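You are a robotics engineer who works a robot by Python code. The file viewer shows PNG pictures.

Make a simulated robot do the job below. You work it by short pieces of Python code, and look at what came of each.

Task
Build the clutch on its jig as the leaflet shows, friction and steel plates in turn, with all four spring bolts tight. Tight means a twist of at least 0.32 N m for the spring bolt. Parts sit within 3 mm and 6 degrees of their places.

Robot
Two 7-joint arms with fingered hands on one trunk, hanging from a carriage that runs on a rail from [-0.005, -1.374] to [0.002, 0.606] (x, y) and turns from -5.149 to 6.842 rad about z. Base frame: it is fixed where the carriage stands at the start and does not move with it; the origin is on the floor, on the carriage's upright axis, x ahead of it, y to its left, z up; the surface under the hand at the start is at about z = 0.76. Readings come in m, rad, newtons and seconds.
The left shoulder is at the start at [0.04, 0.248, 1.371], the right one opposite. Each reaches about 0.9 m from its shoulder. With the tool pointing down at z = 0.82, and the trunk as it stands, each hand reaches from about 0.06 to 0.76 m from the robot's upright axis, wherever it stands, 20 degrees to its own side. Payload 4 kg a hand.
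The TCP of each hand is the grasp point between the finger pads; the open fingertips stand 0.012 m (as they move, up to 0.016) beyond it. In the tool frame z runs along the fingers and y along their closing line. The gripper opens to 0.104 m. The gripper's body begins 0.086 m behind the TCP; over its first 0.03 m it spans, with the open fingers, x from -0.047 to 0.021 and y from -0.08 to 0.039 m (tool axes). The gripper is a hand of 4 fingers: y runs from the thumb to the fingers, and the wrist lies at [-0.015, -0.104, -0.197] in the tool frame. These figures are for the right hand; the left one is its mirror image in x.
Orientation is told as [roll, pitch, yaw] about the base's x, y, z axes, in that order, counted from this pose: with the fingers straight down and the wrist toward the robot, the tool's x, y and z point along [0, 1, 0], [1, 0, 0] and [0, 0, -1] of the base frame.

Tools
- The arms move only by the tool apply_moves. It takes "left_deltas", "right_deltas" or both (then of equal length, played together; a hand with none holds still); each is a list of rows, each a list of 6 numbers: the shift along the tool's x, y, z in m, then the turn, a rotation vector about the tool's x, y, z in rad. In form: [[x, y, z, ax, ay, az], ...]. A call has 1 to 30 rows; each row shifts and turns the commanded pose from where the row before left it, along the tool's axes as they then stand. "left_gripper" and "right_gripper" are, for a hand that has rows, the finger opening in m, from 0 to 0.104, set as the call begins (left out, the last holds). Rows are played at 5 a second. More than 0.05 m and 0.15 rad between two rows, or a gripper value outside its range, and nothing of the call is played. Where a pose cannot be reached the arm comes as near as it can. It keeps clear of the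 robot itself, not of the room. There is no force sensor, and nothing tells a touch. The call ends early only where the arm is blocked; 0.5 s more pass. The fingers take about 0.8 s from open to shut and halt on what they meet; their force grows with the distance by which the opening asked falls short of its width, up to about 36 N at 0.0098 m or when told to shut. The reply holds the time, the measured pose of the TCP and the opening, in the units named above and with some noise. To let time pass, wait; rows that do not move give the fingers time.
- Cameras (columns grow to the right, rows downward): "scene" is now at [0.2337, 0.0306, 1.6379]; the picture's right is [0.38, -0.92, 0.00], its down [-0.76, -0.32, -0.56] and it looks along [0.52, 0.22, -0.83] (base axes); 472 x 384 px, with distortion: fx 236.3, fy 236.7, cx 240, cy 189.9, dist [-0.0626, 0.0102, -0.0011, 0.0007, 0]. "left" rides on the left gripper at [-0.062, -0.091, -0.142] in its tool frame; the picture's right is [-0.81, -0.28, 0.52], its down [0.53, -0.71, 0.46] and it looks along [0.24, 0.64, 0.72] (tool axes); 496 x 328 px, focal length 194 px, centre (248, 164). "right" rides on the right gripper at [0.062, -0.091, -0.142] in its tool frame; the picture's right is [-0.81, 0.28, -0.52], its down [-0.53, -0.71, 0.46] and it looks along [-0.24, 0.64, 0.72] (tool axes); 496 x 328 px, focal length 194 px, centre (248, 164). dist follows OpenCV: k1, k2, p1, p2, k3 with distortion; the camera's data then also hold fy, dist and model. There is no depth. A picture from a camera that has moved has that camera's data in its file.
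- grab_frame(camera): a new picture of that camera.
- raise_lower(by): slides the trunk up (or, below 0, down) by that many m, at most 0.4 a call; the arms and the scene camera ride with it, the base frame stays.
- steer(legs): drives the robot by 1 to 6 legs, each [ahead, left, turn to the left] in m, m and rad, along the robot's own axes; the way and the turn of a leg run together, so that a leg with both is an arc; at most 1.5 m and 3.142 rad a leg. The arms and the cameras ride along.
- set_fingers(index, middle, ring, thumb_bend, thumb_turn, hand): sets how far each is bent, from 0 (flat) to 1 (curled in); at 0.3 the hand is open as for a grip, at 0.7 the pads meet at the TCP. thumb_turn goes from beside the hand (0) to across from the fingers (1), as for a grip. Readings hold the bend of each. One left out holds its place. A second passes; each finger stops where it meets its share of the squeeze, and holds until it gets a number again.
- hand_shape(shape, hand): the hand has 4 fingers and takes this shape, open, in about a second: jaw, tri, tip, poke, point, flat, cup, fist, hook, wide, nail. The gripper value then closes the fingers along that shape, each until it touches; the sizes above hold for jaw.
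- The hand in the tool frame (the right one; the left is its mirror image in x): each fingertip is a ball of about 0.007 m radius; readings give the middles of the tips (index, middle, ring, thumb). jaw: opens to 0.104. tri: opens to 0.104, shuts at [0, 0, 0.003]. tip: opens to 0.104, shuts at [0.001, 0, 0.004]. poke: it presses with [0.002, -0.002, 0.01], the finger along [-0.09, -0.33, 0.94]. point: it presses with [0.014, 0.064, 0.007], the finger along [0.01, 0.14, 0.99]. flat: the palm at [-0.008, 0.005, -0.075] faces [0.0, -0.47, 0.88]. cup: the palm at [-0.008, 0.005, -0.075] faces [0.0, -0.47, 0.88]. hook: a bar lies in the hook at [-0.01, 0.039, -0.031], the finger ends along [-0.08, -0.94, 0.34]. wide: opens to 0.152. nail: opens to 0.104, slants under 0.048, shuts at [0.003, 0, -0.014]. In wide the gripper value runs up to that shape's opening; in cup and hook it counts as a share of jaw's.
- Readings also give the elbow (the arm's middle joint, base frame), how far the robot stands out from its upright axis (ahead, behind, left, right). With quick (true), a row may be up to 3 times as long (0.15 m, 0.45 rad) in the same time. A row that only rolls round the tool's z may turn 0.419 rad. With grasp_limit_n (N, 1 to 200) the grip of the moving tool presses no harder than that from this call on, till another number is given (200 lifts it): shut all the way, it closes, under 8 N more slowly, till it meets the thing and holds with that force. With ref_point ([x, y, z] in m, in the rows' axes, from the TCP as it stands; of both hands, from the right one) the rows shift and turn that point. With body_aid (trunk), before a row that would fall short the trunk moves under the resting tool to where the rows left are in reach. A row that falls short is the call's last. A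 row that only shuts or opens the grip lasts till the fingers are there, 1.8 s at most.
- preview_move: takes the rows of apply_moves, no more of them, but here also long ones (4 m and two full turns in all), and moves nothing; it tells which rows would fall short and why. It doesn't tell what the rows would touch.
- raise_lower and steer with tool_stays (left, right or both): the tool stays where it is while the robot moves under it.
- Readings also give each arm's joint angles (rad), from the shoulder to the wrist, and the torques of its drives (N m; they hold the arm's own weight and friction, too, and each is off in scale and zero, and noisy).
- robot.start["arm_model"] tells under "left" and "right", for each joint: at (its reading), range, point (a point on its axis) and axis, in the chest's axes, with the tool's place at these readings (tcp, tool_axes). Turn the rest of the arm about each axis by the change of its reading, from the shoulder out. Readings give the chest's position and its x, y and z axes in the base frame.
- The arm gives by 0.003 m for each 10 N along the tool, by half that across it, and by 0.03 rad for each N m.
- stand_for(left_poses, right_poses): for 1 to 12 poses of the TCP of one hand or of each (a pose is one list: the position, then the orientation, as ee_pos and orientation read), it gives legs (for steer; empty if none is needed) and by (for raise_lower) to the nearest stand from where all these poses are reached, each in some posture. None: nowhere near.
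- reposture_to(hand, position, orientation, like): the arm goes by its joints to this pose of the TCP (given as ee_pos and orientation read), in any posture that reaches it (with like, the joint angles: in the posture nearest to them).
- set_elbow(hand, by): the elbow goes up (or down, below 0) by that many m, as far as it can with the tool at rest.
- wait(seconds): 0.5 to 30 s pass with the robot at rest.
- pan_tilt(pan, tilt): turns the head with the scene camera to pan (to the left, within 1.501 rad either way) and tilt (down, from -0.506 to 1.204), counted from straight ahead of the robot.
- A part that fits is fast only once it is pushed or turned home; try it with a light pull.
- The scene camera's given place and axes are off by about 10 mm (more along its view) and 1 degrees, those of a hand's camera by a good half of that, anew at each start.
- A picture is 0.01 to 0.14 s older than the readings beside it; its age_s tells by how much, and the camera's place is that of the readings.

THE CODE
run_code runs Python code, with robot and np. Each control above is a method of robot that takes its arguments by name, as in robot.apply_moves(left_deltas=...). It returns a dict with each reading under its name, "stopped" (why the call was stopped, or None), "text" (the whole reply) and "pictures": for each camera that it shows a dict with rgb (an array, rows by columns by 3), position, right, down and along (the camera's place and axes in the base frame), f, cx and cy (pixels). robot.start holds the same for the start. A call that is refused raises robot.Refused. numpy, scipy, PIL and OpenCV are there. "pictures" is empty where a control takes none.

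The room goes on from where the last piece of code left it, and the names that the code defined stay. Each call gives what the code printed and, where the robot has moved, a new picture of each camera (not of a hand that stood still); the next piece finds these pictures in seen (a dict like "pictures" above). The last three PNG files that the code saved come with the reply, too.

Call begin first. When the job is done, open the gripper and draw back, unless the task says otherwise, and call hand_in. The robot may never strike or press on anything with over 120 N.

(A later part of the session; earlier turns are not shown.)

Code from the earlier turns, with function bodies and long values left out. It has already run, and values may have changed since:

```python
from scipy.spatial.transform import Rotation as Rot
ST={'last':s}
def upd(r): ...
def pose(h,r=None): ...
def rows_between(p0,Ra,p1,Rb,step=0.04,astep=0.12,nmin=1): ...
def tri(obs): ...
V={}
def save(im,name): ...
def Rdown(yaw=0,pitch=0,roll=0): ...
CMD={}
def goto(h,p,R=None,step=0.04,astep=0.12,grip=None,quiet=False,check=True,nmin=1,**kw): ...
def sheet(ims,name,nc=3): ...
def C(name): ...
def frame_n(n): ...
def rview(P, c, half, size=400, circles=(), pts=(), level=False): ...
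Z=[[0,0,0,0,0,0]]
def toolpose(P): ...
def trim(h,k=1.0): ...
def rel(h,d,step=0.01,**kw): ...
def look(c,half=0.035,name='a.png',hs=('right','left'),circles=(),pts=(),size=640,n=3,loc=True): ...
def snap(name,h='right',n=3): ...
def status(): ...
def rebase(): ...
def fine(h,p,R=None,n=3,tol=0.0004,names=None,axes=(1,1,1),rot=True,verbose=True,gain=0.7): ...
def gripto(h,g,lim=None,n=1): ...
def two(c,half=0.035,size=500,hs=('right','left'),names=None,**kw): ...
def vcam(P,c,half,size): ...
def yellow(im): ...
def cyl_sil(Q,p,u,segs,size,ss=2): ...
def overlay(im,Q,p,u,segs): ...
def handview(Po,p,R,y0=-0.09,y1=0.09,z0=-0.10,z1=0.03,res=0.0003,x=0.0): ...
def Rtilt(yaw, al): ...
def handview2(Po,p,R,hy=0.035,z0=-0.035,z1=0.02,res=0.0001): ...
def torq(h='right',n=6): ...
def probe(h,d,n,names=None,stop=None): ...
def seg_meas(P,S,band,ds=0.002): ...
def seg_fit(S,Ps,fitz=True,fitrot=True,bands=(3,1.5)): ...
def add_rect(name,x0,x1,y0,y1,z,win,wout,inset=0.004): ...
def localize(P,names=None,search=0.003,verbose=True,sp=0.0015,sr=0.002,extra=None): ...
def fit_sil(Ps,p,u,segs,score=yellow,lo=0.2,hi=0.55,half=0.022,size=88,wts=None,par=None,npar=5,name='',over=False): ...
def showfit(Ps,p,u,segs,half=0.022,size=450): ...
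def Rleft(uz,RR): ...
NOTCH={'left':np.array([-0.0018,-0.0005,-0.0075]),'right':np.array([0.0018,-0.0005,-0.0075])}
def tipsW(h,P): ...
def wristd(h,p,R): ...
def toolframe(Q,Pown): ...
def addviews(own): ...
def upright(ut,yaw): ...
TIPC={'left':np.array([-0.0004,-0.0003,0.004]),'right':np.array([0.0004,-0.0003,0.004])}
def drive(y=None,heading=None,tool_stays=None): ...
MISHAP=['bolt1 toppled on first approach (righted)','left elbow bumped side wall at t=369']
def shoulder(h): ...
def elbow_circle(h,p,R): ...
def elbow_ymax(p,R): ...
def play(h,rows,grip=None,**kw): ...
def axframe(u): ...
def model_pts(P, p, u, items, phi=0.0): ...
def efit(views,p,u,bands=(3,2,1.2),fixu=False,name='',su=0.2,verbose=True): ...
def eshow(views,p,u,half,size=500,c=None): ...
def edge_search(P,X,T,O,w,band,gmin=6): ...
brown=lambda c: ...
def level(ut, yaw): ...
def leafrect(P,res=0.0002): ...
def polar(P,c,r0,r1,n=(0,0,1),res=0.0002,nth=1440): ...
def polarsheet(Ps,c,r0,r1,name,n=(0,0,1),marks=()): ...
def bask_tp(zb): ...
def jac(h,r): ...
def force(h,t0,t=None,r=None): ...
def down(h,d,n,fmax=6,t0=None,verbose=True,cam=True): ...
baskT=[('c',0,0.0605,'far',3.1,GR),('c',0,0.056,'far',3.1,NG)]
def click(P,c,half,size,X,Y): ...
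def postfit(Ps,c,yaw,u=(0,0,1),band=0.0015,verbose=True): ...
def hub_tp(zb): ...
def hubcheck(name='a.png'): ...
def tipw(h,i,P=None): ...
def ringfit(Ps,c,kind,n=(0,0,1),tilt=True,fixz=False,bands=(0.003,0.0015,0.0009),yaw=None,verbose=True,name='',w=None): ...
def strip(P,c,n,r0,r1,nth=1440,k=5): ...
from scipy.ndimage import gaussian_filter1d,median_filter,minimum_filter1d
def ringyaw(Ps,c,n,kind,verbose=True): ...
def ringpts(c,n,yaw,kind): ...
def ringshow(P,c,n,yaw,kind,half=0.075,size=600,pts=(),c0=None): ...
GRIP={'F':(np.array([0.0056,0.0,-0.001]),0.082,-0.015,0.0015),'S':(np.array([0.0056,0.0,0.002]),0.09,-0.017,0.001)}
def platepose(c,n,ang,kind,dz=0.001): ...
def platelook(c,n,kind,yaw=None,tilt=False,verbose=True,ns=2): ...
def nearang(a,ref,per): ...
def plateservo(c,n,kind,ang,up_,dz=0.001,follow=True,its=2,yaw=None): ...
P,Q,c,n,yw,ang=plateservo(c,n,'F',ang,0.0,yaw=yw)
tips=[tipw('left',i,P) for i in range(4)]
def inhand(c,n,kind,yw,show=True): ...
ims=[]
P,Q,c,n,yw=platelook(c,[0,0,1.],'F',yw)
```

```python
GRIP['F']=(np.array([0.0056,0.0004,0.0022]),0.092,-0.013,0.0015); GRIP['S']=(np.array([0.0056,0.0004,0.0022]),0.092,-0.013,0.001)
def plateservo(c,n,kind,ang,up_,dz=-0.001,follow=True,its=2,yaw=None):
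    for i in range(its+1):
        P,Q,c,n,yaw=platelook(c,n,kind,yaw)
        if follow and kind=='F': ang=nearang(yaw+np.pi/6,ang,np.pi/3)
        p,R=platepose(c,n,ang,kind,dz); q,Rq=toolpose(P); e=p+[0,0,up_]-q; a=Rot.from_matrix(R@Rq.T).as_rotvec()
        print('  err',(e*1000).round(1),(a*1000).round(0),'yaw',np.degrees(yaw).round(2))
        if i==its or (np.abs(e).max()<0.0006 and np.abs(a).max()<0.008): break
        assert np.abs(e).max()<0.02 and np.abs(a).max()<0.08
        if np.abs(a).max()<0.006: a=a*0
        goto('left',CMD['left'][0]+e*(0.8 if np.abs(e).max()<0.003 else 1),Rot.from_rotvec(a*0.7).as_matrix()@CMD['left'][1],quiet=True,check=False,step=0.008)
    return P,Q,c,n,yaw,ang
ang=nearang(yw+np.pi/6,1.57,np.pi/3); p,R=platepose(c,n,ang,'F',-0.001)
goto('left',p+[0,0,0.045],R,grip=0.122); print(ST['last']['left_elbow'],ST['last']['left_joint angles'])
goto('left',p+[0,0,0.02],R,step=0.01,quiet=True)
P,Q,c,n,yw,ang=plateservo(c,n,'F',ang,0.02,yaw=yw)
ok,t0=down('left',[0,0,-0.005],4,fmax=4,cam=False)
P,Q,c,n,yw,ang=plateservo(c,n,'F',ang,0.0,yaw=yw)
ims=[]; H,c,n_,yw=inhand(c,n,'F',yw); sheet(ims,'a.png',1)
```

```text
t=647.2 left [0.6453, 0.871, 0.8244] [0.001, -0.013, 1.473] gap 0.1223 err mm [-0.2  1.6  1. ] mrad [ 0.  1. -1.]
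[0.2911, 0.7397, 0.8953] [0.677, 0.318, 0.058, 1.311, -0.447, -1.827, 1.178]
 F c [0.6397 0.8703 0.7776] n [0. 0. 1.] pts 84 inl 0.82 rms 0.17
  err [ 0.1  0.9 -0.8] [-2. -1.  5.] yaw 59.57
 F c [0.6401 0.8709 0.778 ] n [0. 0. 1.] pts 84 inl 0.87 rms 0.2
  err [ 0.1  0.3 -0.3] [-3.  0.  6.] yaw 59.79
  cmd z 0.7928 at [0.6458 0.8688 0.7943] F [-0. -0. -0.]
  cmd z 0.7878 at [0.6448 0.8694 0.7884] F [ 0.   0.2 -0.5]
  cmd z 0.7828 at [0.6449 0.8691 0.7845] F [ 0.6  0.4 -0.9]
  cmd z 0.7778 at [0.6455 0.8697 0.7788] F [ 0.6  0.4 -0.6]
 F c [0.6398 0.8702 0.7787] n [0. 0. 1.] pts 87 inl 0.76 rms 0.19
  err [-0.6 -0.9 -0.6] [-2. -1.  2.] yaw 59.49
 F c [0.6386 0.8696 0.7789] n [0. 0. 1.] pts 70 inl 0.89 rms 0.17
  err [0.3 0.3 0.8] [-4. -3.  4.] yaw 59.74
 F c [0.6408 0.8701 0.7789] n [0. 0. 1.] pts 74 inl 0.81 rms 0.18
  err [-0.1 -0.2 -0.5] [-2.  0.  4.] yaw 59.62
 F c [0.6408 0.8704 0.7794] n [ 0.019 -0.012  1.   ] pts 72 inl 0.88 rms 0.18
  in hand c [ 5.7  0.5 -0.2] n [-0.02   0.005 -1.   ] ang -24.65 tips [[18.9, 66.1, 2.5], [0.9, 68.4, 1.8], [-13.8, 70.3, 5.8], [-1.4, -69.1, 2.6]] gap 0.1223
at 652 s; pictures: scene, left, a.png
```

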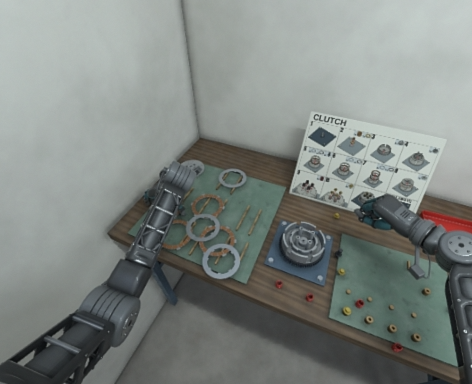

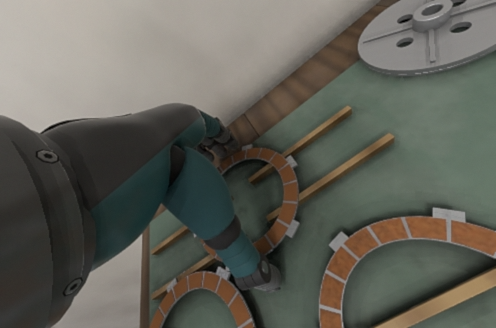

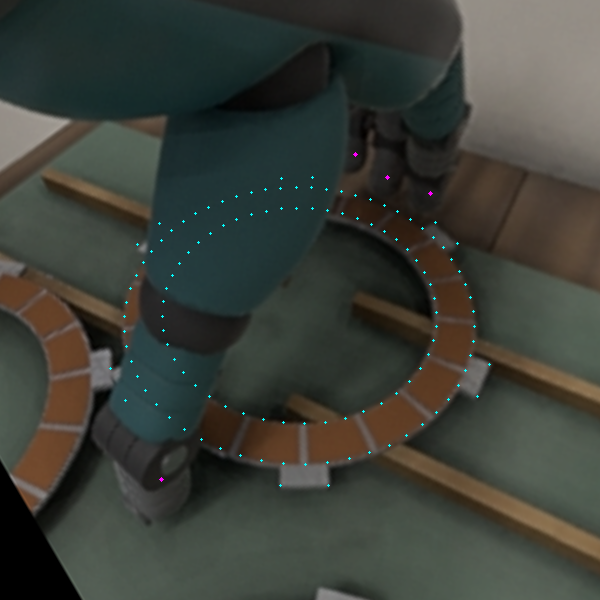

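```python
ims=[]
r=gripto('left',0.09,lim=6,n=8); H,c,n_,yw=inhand(c,n,'F',yw)
rel('left',[0,0,0.008],step=0.002); r=play('left',Z*2); H,c,n_,yw=inhand(c+[0,0,0.007],n,'F',yw)
r=upd(robot.wait(seconds=3)); H,c,n_,yw=inhand(c,n_,'F',yw)
sheet(ims,'a.png',3)
```

```text
t=654.3 grip left 0.09 -> gap 0.1052 tips [[-0.0062, 0.0563, 0.003], [0.0113, 0.0594, 0.0029], [0.0271, 0.0547, 0.0], [0.0003, -0.0603, 0.0012]]
 F c [0.6408 0.8688 0.7787] n [ 0.003 -0.009  1.   ] pts 92 inl 0.79 rms 0.17
  in hand c [ 4.6 -1.7  0.8] n [-0.003  0.005 -1.   ] ang -82.57 tips [[16.6, 56.7, -1.4], [-0.5, 61.5, -1.3], [-16.7, 58.4, 1.6], [-1.6, -58.7, -1.2]] gap 0.1052
t=655.6 left [0.6456, 0.8701, 0.7872] [0.0, -0.015, 1.467] gap 0.1047 err mm [0.3 0.5 1.2] mrad [ 2. -0. -7.]
 F c [0.6409 0.8649 0.7813] n [0.014 0.046 0.999] pts 48 inl 0.79 rms 0.19
  in hand c [ 4.4 -5.   6.2] n [-0.009  0.06  -0.998] ang -27.65 tips [[15.9, 55.3, 2.3], [-0.9, 57.8, 3.5], [-17.4, 58.7, 7.5], [-0.5, -42.4, 1.1]] gap 0.0912
 F c [0.6431 0.8597 0.7812] n [-0.027  0.03   0.999] pts 46 inl 0.74 rms 0.18
  in hand c [  1.5 -10.5   4.5] n [ 0.03   0.043 -0.999] ang -31.81 tips [[13.8, 61.5, 0.9], [-3.3, 63.6, 2.1], [-19.7, 64.5, 6.1], [-2.7, -40.9, 1.0]] gap 0.0892
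at 660 s; pictures: scene, left, a.png
```

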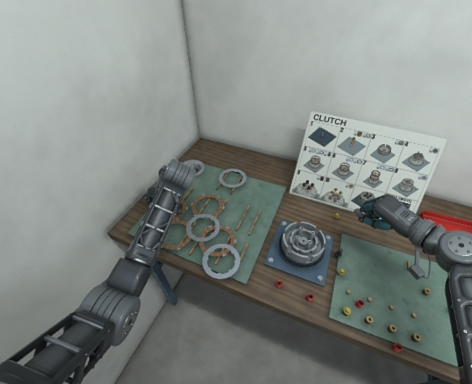

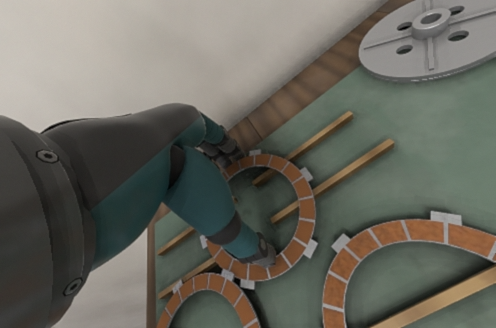

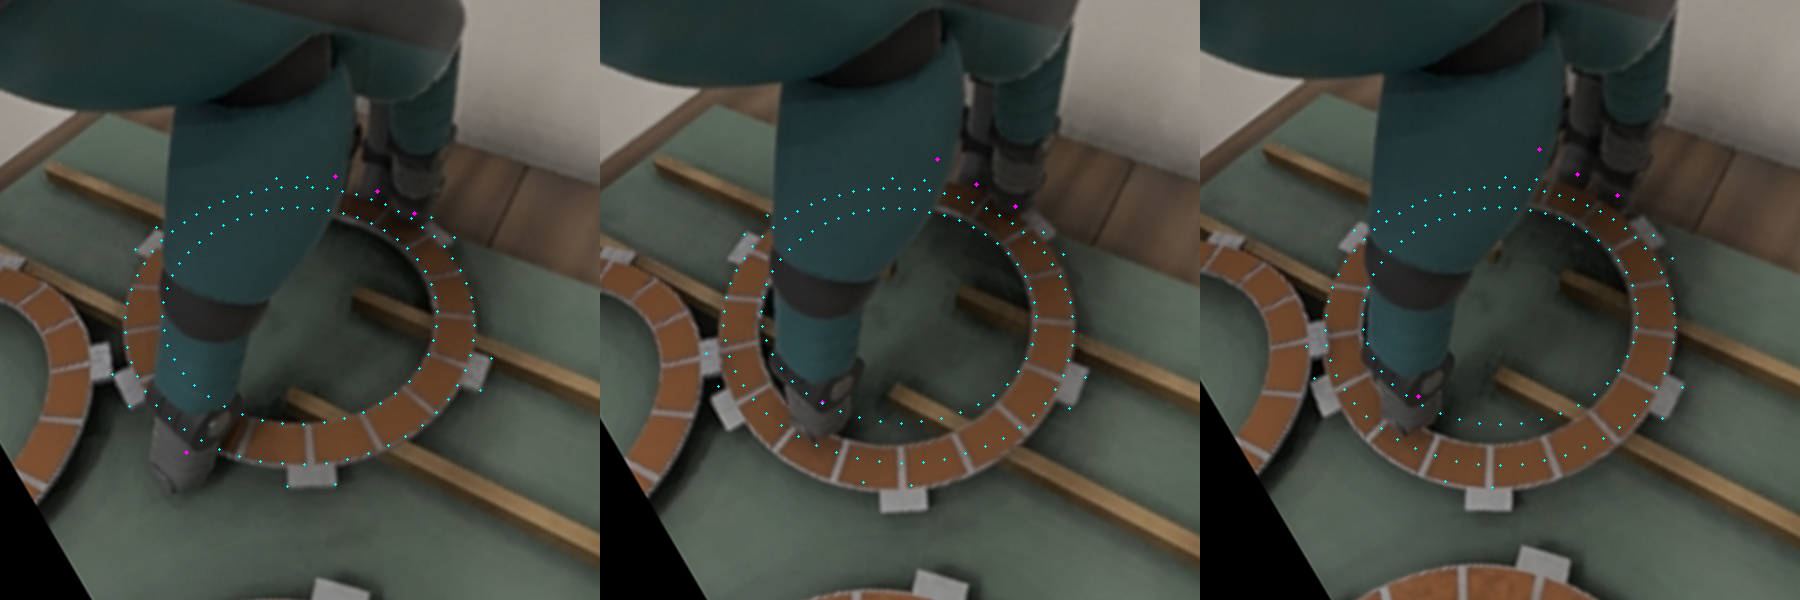

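```python
MISHAP.append('first friction plate slipped twice out of a wide grip while still on its sticks (shifted ~1 cm)')
rel('left',[0,0,0.05],step=0.01)
play('left',Z*3,grip=0.13,grasp_limit_n=200)
goto('left',[0.67,0.87,0.85],Rdown(0.0),quiet=True)
r=upd(robot.hand_shape(shape='nail',hand='left'))
r=play('left',Z*4,grip=0.03); print(r['left_finger_gap'],r['left_fingertips'])
P=snap('p5','left',3); Q=localize(P)
c,n=ringfit([Q],[0.640,0.860,0.779],'F',tilt=False,fixz=True,bands=(0.006,0.003,0.0015)); c,n=ringfit([Q],c,'F'); yw=ringyaw([Q],c,n,'F')
save(ringshow(Q,c,n,yw,'F',0.12,800),'a.png'); print(NOTCH,TIPC)
```

```text
t=660.9 left [0.6449, 0.8704, 0.8378] [0.002, -0.017, 1.469] gap 0.0891 err mm [-0.4  0.8  1.8] mrad [ 4.  2. -5.]
0.0291 [[-0.0023, 0.0216, -0.0134], [0.0093, -0.0041, -0.0469], [0.0256, -0.0067, -0.0552], [-0.0011, -0.0214, -0.0151]]
loc left [] 3 dv [-0.  -0.   0.5  0.  -0.1 -0.1] sd [1.5  0.22 0.77 1.99 1.97 1.02] med res 0.36
 F c [0.6415 0.8571 0.779 ] n [0. 0. 1.] pts 230 inl 0.82 rms 0.2
 F c [0.6413 0.857  0.7798] n [ 0.002 -0.001  1.   ] pts 226 inl 0.89 rms 0.17
 yaw deg [57.96] -> 57.96
{'left': array([-0.0018, -0.0005, -0.0075]), 'right': array([ 0.0018, -0.0005, -0.0075])} {'left': array([-0.0004, -0.0003,  0.004 ]), 'right': array([ 0.0004, -0.0003,  0.004 ])}
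at 670 s; pictures: scene, left, a.png
```

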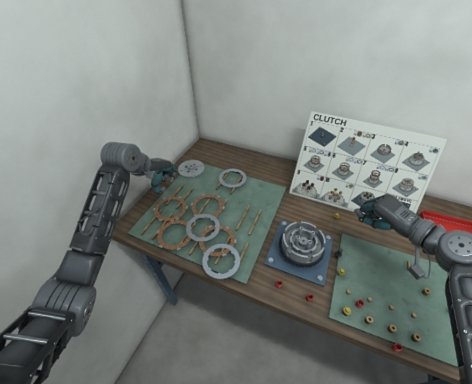

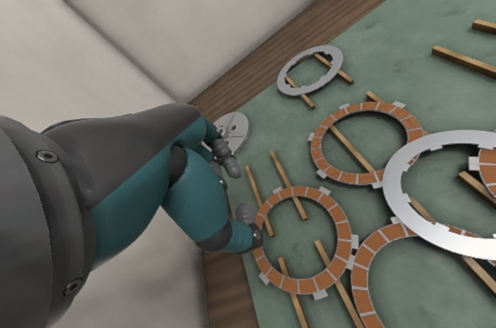

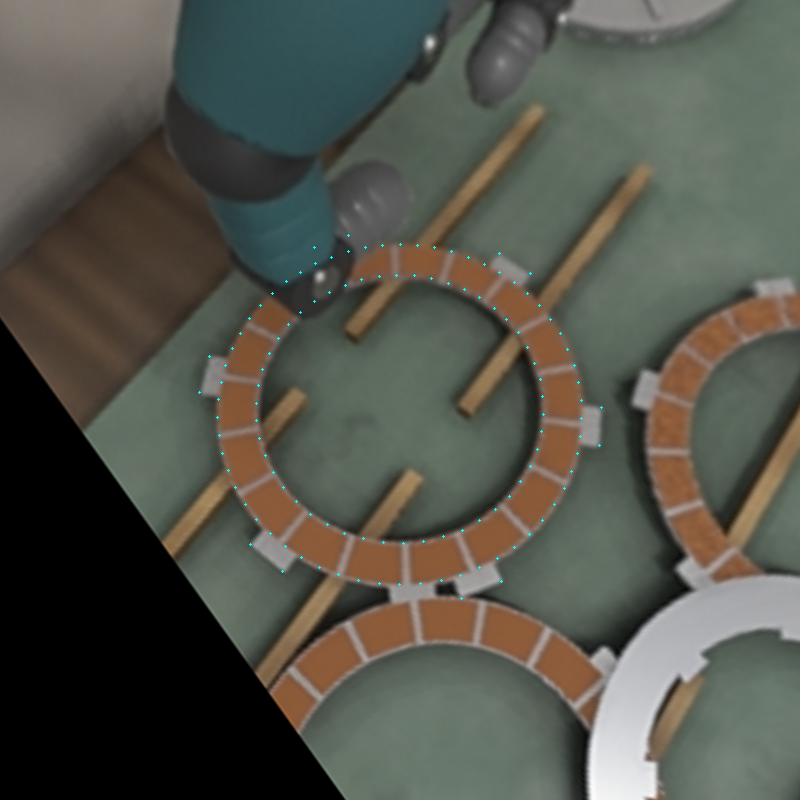

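```python
RP={'F':(0.0513,0.0015,np.pi/3),'S':(0.0457,0.001,np.pi/4)}
def nailpose(c,n,ang,kind,dz=-0.0005,flip=False):
    r_,hh,_=RP[kind]; A=Rot.from_rotvec(np.cross([0,0,1.],n)).as_matrix()
    R=A@Rdown(ang+(np.pi if flip else 0)); X=c+A@np.array([r_*np.cos(ang),r_*np.sin(ang),dz-hh])
    return X-R@NOTCH['left'],R
def nailservo(c,n,kind,ang,up_,dz=-0.0005,its=2,yaw=None,flip=False):
    for i in range(its+1):
        P,Q,c,n,yaw=platelook(c,n,kind,yaw); ang=nearang(yaw,ang,RP[kind][2])
        p,R=nailpose(c,n,ang,kind,dz,flip); q,Rq=toolpose(P); e=p+[0,0,up_]-q; a=Rot.from_matrix(R@Rq.T).as_rotvec()
        print('  err',(e*1000).round(1),(a*1000).round(0),'yaw',np.degrees(yaw).round(2))
        if i==its or (np.abs(e).max()<0.0006 and np.abs(a).max()<0.01): break
        assert np.abs(e).max()<0.02 and np.abs(a).max()<0.08
        if np.abs(a).max()<0.007: a=a*0
        goto('left',CMD['left'][0]+e*(0.7 if np.abs(e).max()<0.003 else 1),Rot.from_rotvec(a*0.7).as_matrix()@CMD['left'][1],quiet=True,check=False,step=0.008)
    return P,Q,c,n,yaw,ang
n=np.array([0,0,1.]); ang=nearang(yw,0,np.pi/3); p,R=nailpose(c,n,ang,'F')
goto('left',p+[0,0,0.04],R,quiet=True); goto('left',p+[0,0,0.012],R,step=0.01)
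P,Q,c,n,yw,ang=nailservo(c,n,'F',ang,0.012,yaw=yw)
ok,t0=down('left',[0,0,-0.004],3,fmax=4,cam=False)
P,Q,c,n,yw,ang=nailservo(c,n,'F',ang,0.0,yaw=yw)
ims=[]; H,c,n_,yw=inhand(c,n,'F',yw); ims.append(rview(Q,CMD['left'][0]+[0,0,0.008],0.035,600)); sheet(ims,'a.png',2)
```

```text
t=672.1 left [0.6919, 0.8546, 0.7829] [-0.002, 0.0, -0.04] gap 0.0291 err mm [-1.2 -2.3  0.6] mrad [-2.  0. -4.]
 F c [0.642  0.8583 0.7787] n [0. 0. 1.] pts 164 inl 0.93 rms 0.18
  err [ 1.7  2.5 -1.2] [ 3. -1.  4.] yaw 58.05
 F c [0.6415 0.8563 0.7801] n [0. 0. 1.] pts 138 inl 0.94 rms 0.19
  err [ 0.1  0.7 -0.4] [ 3. -1.  4.] yaw 57.92
 F c [0.6425 0.8572 0.779 ] n [0. 0. 1.] pts 138 inl 0.93 rms 0.17
  err [-0.4 -0.4 -0.1] [ 4. -2.  4.] yaw 57.98
  cmd z 0.7772 at [0.6935 0.8598 0.7775] F [-0. -0. -0.]
  cmd z 0.7732 at [0.6928 0.8576 0.7739] F [-0.5  0.   0.3]
  cmd z 0.7692 at [0.6943 0.8574 0.77  ] F [-0.5 -0.1  0.2]
 F c [0.643  0.8573 0.7788] n [0. 0. 1.] pts 132 inl 0.95 rms 0.17
  err [-0.3 -0.6 -0.6] [ 3. -1.  5.] yaw 57.97
 F c [0.6418 0.8577 0.7803] n [0. 0. 1.] pts 160 inl 0.95 rms 0.18
  err [ 0.2 -0.4  0.5] [ 3. -1.  5.] yaw 58.02
 F c [0.6417 0.8577 0.7802] n [-0.006  0.001  1.   ] pts 162 inl 0.95 rms 0.18
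  in hand c [ -2.4 -51.7 -10. ] n [-0.003 -0.006 -1.   ] ang 60.26 tips [[73.2, -2.8, 3.4], [48.0, 9.9, 36.9], [46.0, 26.3, 45.1], [27.4, -1.1, 5.2]] gap 0.0291
at 675 s; pictures: scene, left, a.png
```

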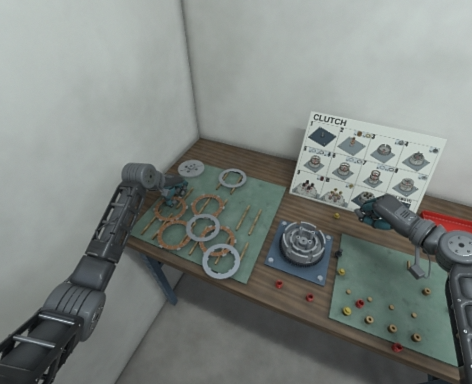

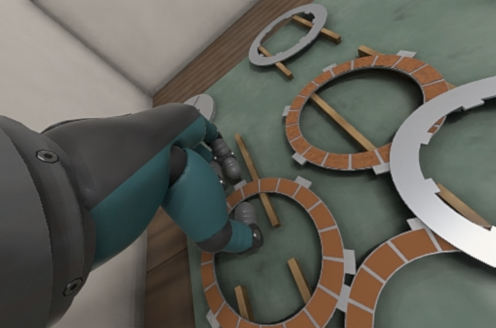

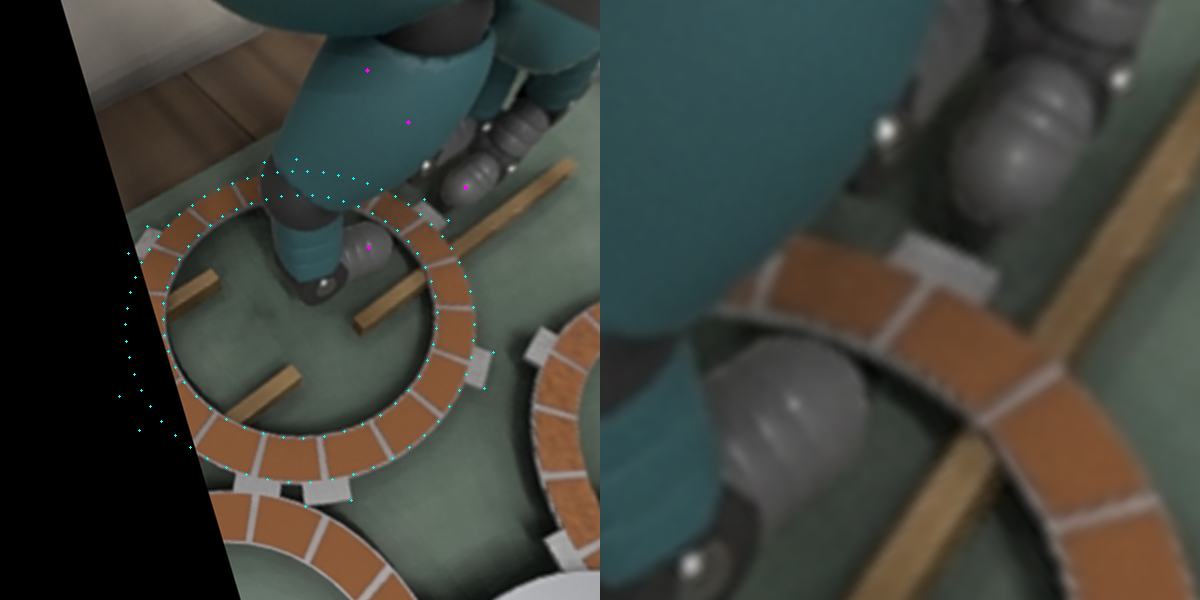

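```python
ims=[]
r=gripto('left',0.0,lim=8,n=6); H,c,n_,yw=inhand(c,n,'F',yw); ims.append(rview(C('t'),CMD['left'][0]+[0,0,0.008],0.035,600))
for i in range(2):
    rel('left',[0,0,0.005],step=0.0025,quiet=True); r=play('left',Z*1); H,c,n_,yw=inhand(c+[0,0,0.003],n_,'F',yw)
r=upd(robot.wait(seconds=3)); H,c,n_,yw=inhand(c,n_,'F',yw);  ims.append(rview(C('t'),CMD['left'][0]+[0,0,0.008],0.035,600))
sheet(ims,'a.png',3)
```

```text
t=677.5 grip left 0.0 -> gap 0.009 tips [[-0.0039, 0.0106, -0.0133], [0.0102, -0.0032, -0.0548], [0.0249, -0.006, -0.063], [-0.0033, -0.0145, -0.0141]]
 F c [0.6424 0.8548 0.7818] n [ 0.152 -0.004  0.988] pts 54 inl 0.65 rms 0.19
  in hand c [ -4.8 -51.3 -12.7] n [-0.     0.152 -0.988] ang 59.83 tips [[61.9, -1.6, 0.6], [48.7, 13.1, 42.1], [46.5, 28.0, 50.3], [36.9, 0.0, 1.4]] gap 0.009
 F c [0.6394 0.8521 0.7855] n [ 0.018 -0.024  1.   ] pts 147 inl 0.95 rms 0.18
  in hand c [ -7.7 -55.5 -10.7] n [-0.026  0.02  -0.999] ang 5.42 tips [[66.2, 1.2, 2.7], [52.9, 15.9, 44.1], [50.6, 30.8, 52.3], [41.1, 2.8, 3.4]] gap 0.0089
 F c [0.6385 0.8523 0.7892] n [ 0.02  -0.023  1.   ] pts 146 inl 0.99 rms 0.17
  in hand c [ -7.6 -55.5 -10.8] n [-0.024  0.02  -1.   ] ang 5.41 tips [[66.2, 1.1, 2.5], [53.0, 15.8, 44.0], [50.8, 30.6, 52.2], [41.1, 2.7, 3.3]] gap 0.0089
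 F c [0.6384 0.8523 0.789 ] n [ 0.016 -0.023  1.   ] pts 147 inl 0.95 rms 0.18
  in hand c [ -7.6 -55.5 -10.6] n [-0.024  0.017 -1.   ] ang 5.4 tips [[66.2, 1.1, 2.6], [53.0, 15.8, 44.1], [50.8, 30.6, 52.3], [41.1, 2.7, 3.4]] gap 0.0089
at 683 s; pictures: scene, left, a.png
```

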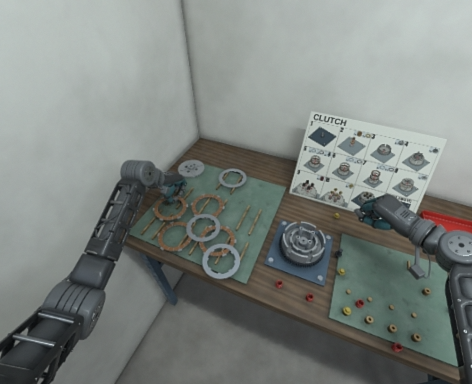

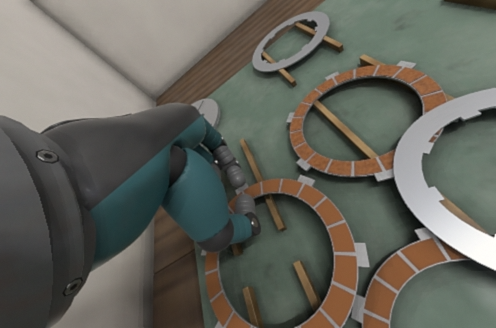

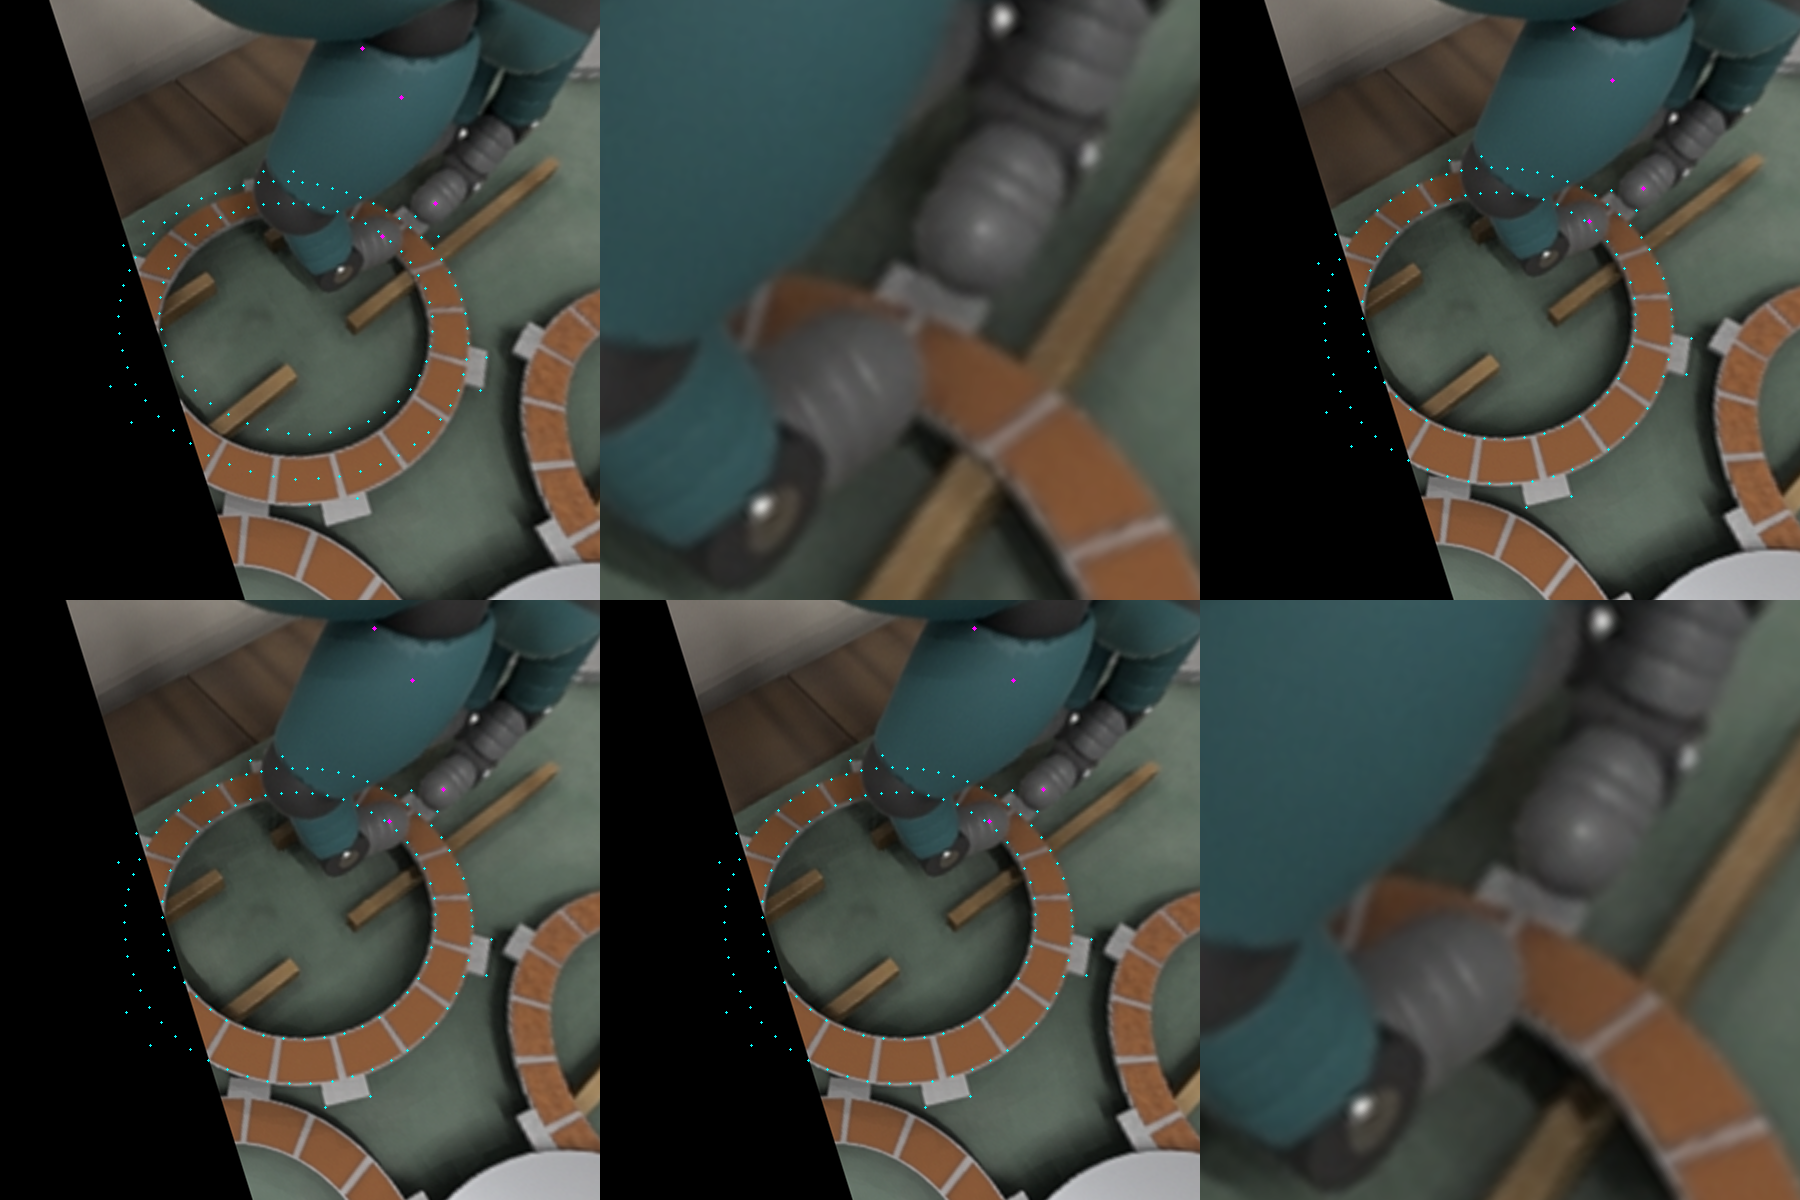

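```python
rel('left',[0,0,0.075],step=0.015,quiet=True)
goto('left',[0.70,0.60,0.87],Rdown(-0.04),step=0.025,quiet=True)
goto('left',[0.721,0.408,0.862],Rdown(-0.04),step=0.025)
ims=[]; q,Rq=pose('left'); H,c,n_,yw=inhand(q+Rq@H['c'],Rq@H['n'],'F',None)
Q=two(CMD['left'][0]+[-0.03,0,0.0],0.075,600)
ims.append(rview(Q['right'],CMD['left'][0]+[-0.01,0,0.015],0.04,600))
sheet(ims,'a.png',2)
```

```text
t=690.0 left [0.719, 0.4074, 0.8641] [0.0, 0.0, -0.04] gap 0.0082 err mm [-2.  -0.6  2.1] mrad [ 0. -0.  0.]
 F c [0.6667 0.4021 0.8774] n [ 0.089 -0.066  0.994] pts 141 inl 0.96 rms 0.2
  in hand c [ -6.  -54.9 -14. ] n [-0.065  0.092 -0.994] ang 3.99 tips [[66.3, 0.1, -2.0], [52.3, 14.2, 40.8], [49.9, 29.1, 47.7], [40.2, 1.5, 0.4]] gap 0.0082
at 690 s; pictures: scene, left, a.png
```

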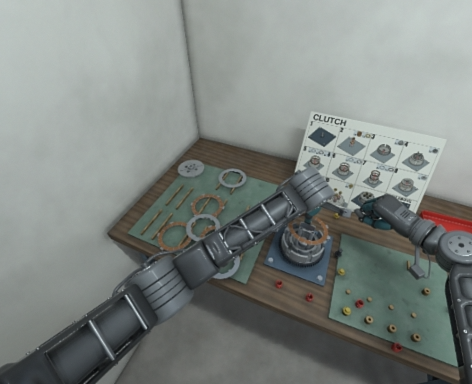

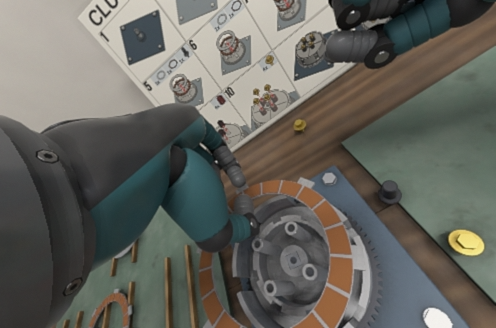

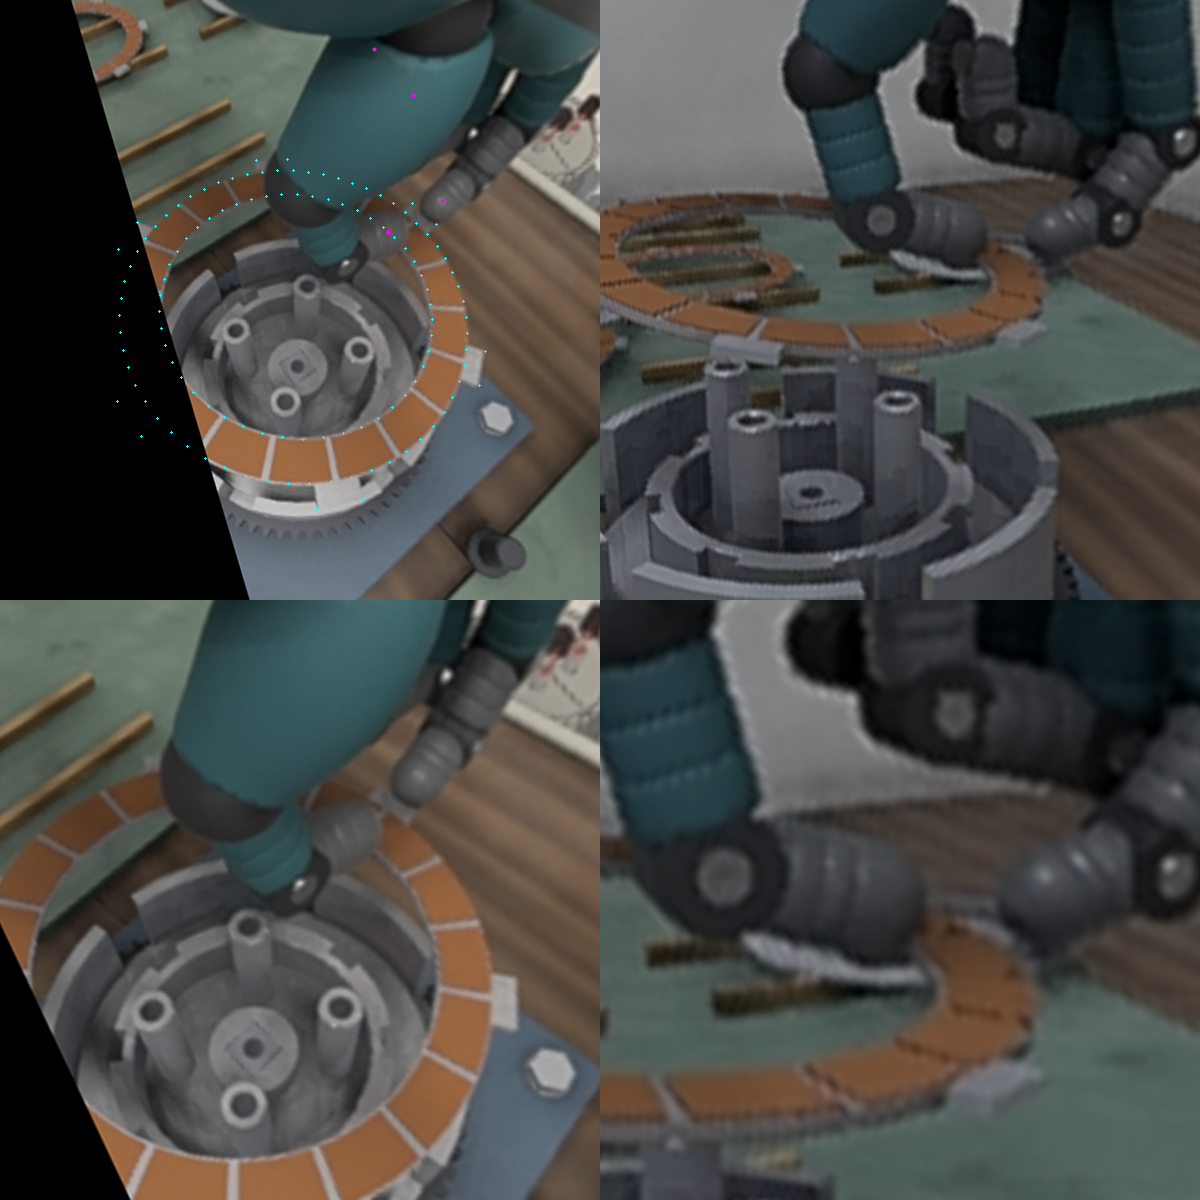

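```python
c,n_=ringfit([Q['left'],Q['right']],c,'F',n_,yaw=yw); yw=ringyaw([Q['left'],Q['right']],c,n_,'F')
P=V['kleft']; tips=[tipw('left',i,P) for i in range(4)]; q,Rq=toolpose(P)
cc=q+[-0.02,0,0.015]
ims=[rview(Q[h],cc,0.045,800,pts=tips+list(ringpts(c,n_,yw,'F'))) for h in ('right','left')]; sheet(ims,'a.png',2)
VC={h:vcam(Q[h],cc,0.045,800) for h in Q}
print(q,[t.round(4) for t in tips])
```

```text
F c [0.6662 0.4028 0.878 ] n [ 0.091 -0.077  0.993] pts 264 inl 0.75 rms 0.2
 yaw deg [1.44 1.8 ] -> 1.62
[0.72110613 0.40658275 0.86441134] [array([0.7324, 0.4029, 0.8764]), array([0.7183, 0.417 , 0.9192]), array([0.7159, 0.432 , 0.9261]), array([0.7062, 0.4043, 0.8788])]
at 690 s; pictures: a.png
```

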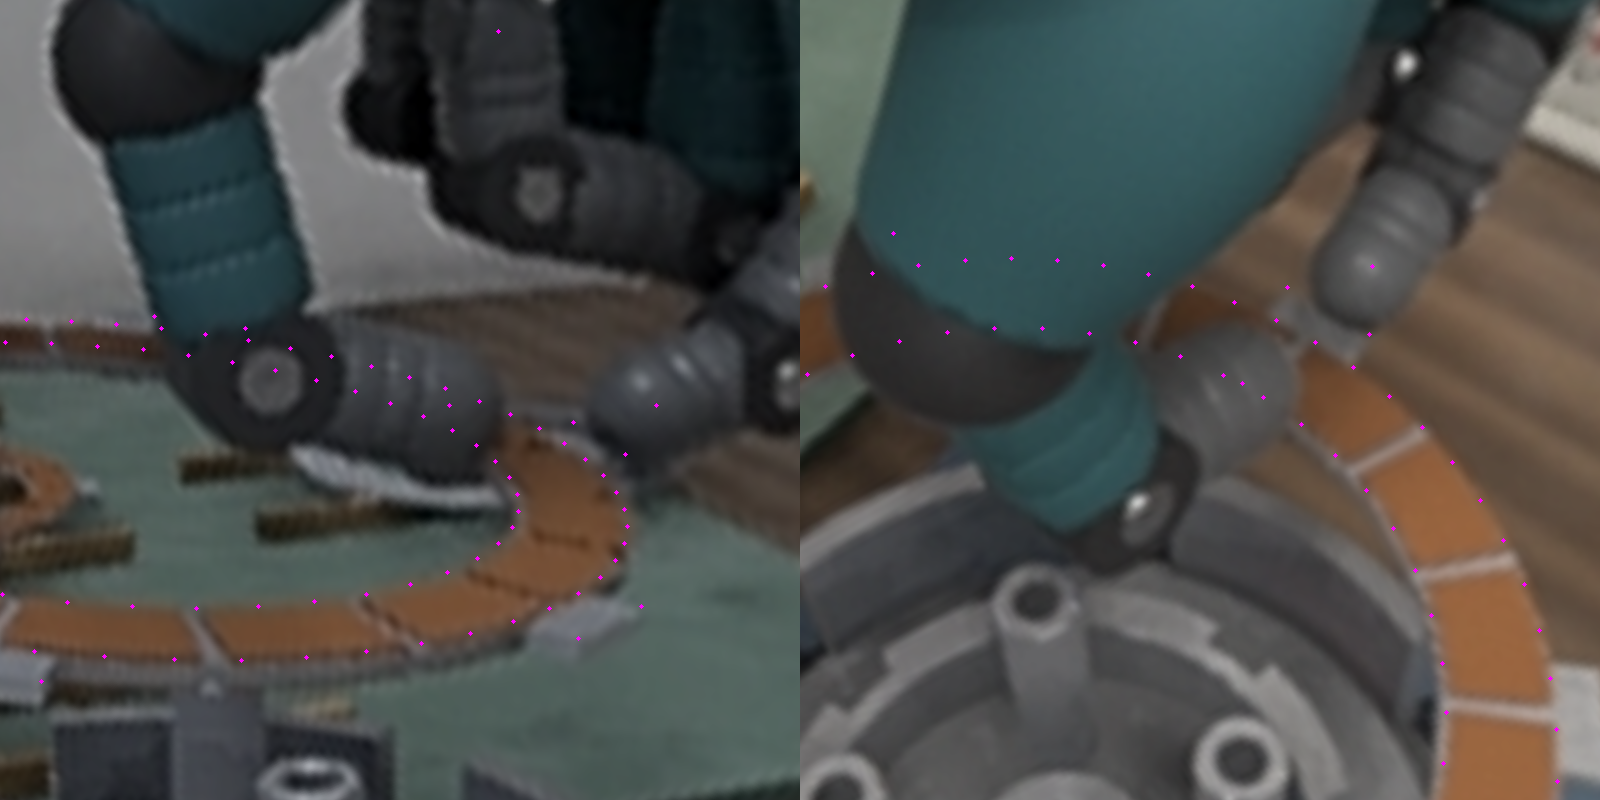

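```python
K,e=tri([(VC['right'],270,380),(VC['left'],340,508)]); print('screw',K.round(4),e,'rel plate',((K-c)*1000).round(1),'tool',(Rq.T@(K-q)*1000).round(1))
K2,e=tri([(VC['right'],160,65),(VC['left'],150,330)]); print('mcp',K2.round(4),e,((K2-c)*1000).round(1))
for h in Q: print(h,np.linalg.norm(Q[h]['position']-K),np.linalg.norm(Q[h]['position']-cc))
print(baskT)
```

```text
screw [0.6833 0.401  0.8846] [[-1.1, 0.4], [0.9, -0.8]] rel plate [17.1 -1.9  6.6] tool [ -7.2 -37.5 -20.2]
mcp [0.6736 0.4105 0.917 ] [[-14.6, 4.9], [15.1, -12.5]] [ 7.3  7.7 39. ]
right 0.23895728808069752 0.2518825256169978
left 0.14483017726799813 0.1590861405368102
[('c', 0, 0.0605, 'far', 3.1, (1, 1, 1)), ('c', 0, 0.056, 'far', 3.1, (-1, -1, -1))]
at 690 s; pictures: none, as the robot has not moved
```

```python
goto('left',[0.72,0.575,0.862],None,step=0.012,quiet=True)
OBRc=CMD['right']
r=upd(robot.hand_shape(shape='poke',hand='right')); r=upd(robot.wait(seconds=1.0)); tp=np.array(r['right_fingertips'][0]); print(tp)
BC=np.array([0.6657,0.4036,0.8255])
def bpt(a,r_,z): return np.array([BC[0]+r_*np.cos(np.radians(a)),BC[1]+r_*np.sin(np.radians(a)),z])
R_=Rdown(0.4)
goto('right',bpt(-91.1,0.076,0.885)-R_@tp,R_,step=0.03)
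goto('right',bpt(-91.1,0.074,0.845)-R_@tp,R_,step=0.015)
P=fine('right',bpt(-91.1,0.074,0.845)-R_@tp,R_); Qr=C(P)
ims=[rview(Qr,bpt(-91,0.04,0.825),0.07,700,pts=[tipw('right',0,P),bpt(-91.1,0.0605,0.8255),bpt(-31.1,0.0605,0.8255),bpt(-151.1,0.0605,0.8255)])]; sheet(ims,'a.png',1)
```

```text
[0.0018 0.001  0.003 ]
t=698.1 right [0.6641, 0.3251, 0.8898] [0.001, 0.001, 0.398] gap 0.0001 err mm [ 0.1 -0.5  1.8] mrad [ 1.  1. -2.]
t=699.1 right [0.6637, 0.3282, 0.8469] [0.001, 0.001, 0.404] gap 0.0001 err mm [-0.4  0.6 -1.1] mrad [1. 1. 4.]
fine right [ 0.6  0.1 -0.9] [-1.  0.  1.] lm10 -> [ 0.2 -0.3 -0.9] [-1.  2.  1.] lm10 -> [ 0.4 -0.2 -0.1] [-1.  3.  1.] lm10
at 700 s; pictures: scene, right, left, a.png
```

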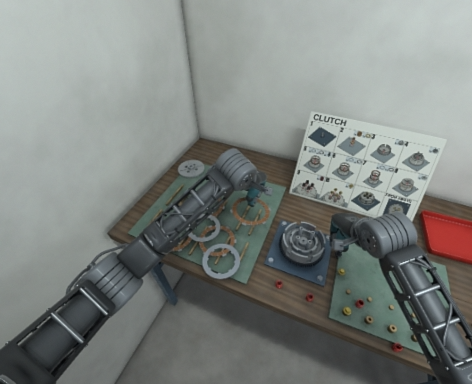

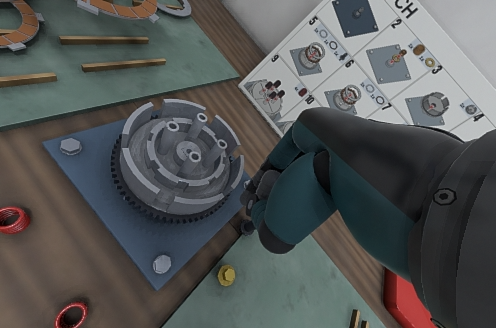

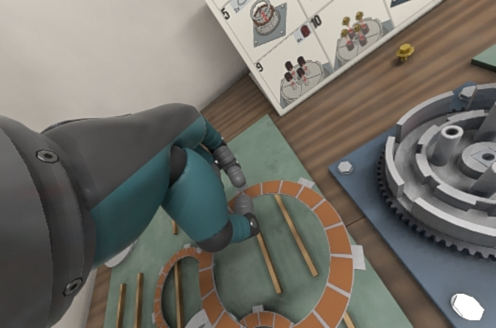

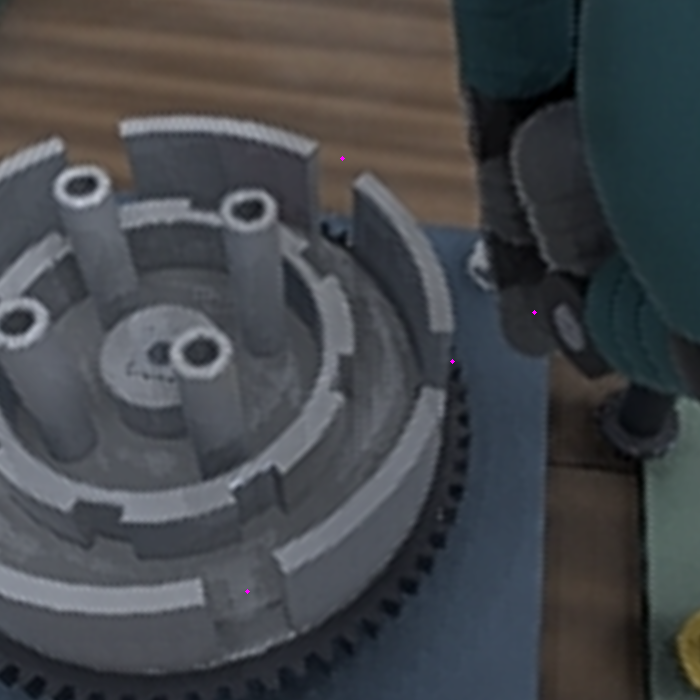

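```python
def slotang(Ps,ref,c=None,verbose=True):
    c=BC if c is None else c; out=[]; a=np.arange(1440)/4.
    for P in Ps:
        S,ok=strip(P,c,(0,0,1),0.0572,0.0594); g=np.log(S.mean(1)+5); d=(np.roll(g,-2)-np.roll(g,2))*ok
        best=[]; 
        for s in np.arange(ref-8,ref+8,0.05):
            A=s+60*np.arange(6); f=lambda x: np.interp(x%360,a,d,period=360)
            best.append((np.clip(-f(A-6.65),-0.05,0.25).sum()+np.clip(f(A+6.65),-0.05,0.25).sum(),s))
        b=np.array(best); sm=gaussian_filter1d(b[:,0],5); out.append((b[sm.argmax(),1].round(2),sm.max().round(2)))
    if verbose: print('slot angle',out)
    return out[0][0]
slotang([Qr],-31)
off=CMD['right'][0]-(bpt(-91.1,0.074,0.845)-R_@tp)
goto('right',bpt(-91.1,0.074,0.8235)-R_@tp+off,None,step=0.008,quiet=True)
goto('right',bpt(-91.1,0.0638,0.8235)-R_@tp+off,None,step=0.003,quiet=True)
t0=np.array(ST['last']['right_joint torques'])
for a in np.linspace(-91.1,-74.3,5)[1:]:
    r=goto('right',bpt(a,0.0638,0.8235)-R_@tp+off,None,step=0.0025,quiet=True,check=False); print(a,force('right',t0).round(1))
    P=snap('t','right',1); Qr=localize(P,verbose=False); slotang([Qr],a+60-1)
goto('right',bpt(-74.8,0.074,0.8235)-R_@tp+off,None,step=0.003,quiet=True)
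rel('right',[0,0,0.04],quiet=True)
P=snap('t','right',2); Qr=localize(P); SL=slotang([Qr],-15)
ims=[rview(Qr,BC,0.075,700,pts=[bpt(SL+60*k+s*6.4,0.0605,0.8255) for k in range(6) for s in (-1,1)])]; sheet(ims,'a.png',1)
```

```text
slot angle [(np.float64(-31.3), np.float64(2.92))]
-86.89999999999999 [-0.5 -0.4  0.1]
slot angle [(np.float64(-29.55), np.float64(2.39))]
-82.69999999999999 [-0.2 -0.3 -0.1]
slot angle [(np.float64(-25.2), np.float64(2.41))]
-78.5 [-0.1 -0.4 -0.2]
slot angle [(np.float64(-20.3), np.float64(2.61))]
-74.3 [-0.1 -0.4 -0.3]
slot angle [(np.float64(-16.4), np.float64(2.57))]
loc right [] 35 dv [-0.5  0.8  0.5  0.1 -1.8 -1.9] sd [0.1  0.06 0.1  0.43 0.72 0.38] med res 0.33
slot angle [(np.float64(-16.6), np.float64(2.8))]
at 709 s; pictures: scene, right, left, a.png
```

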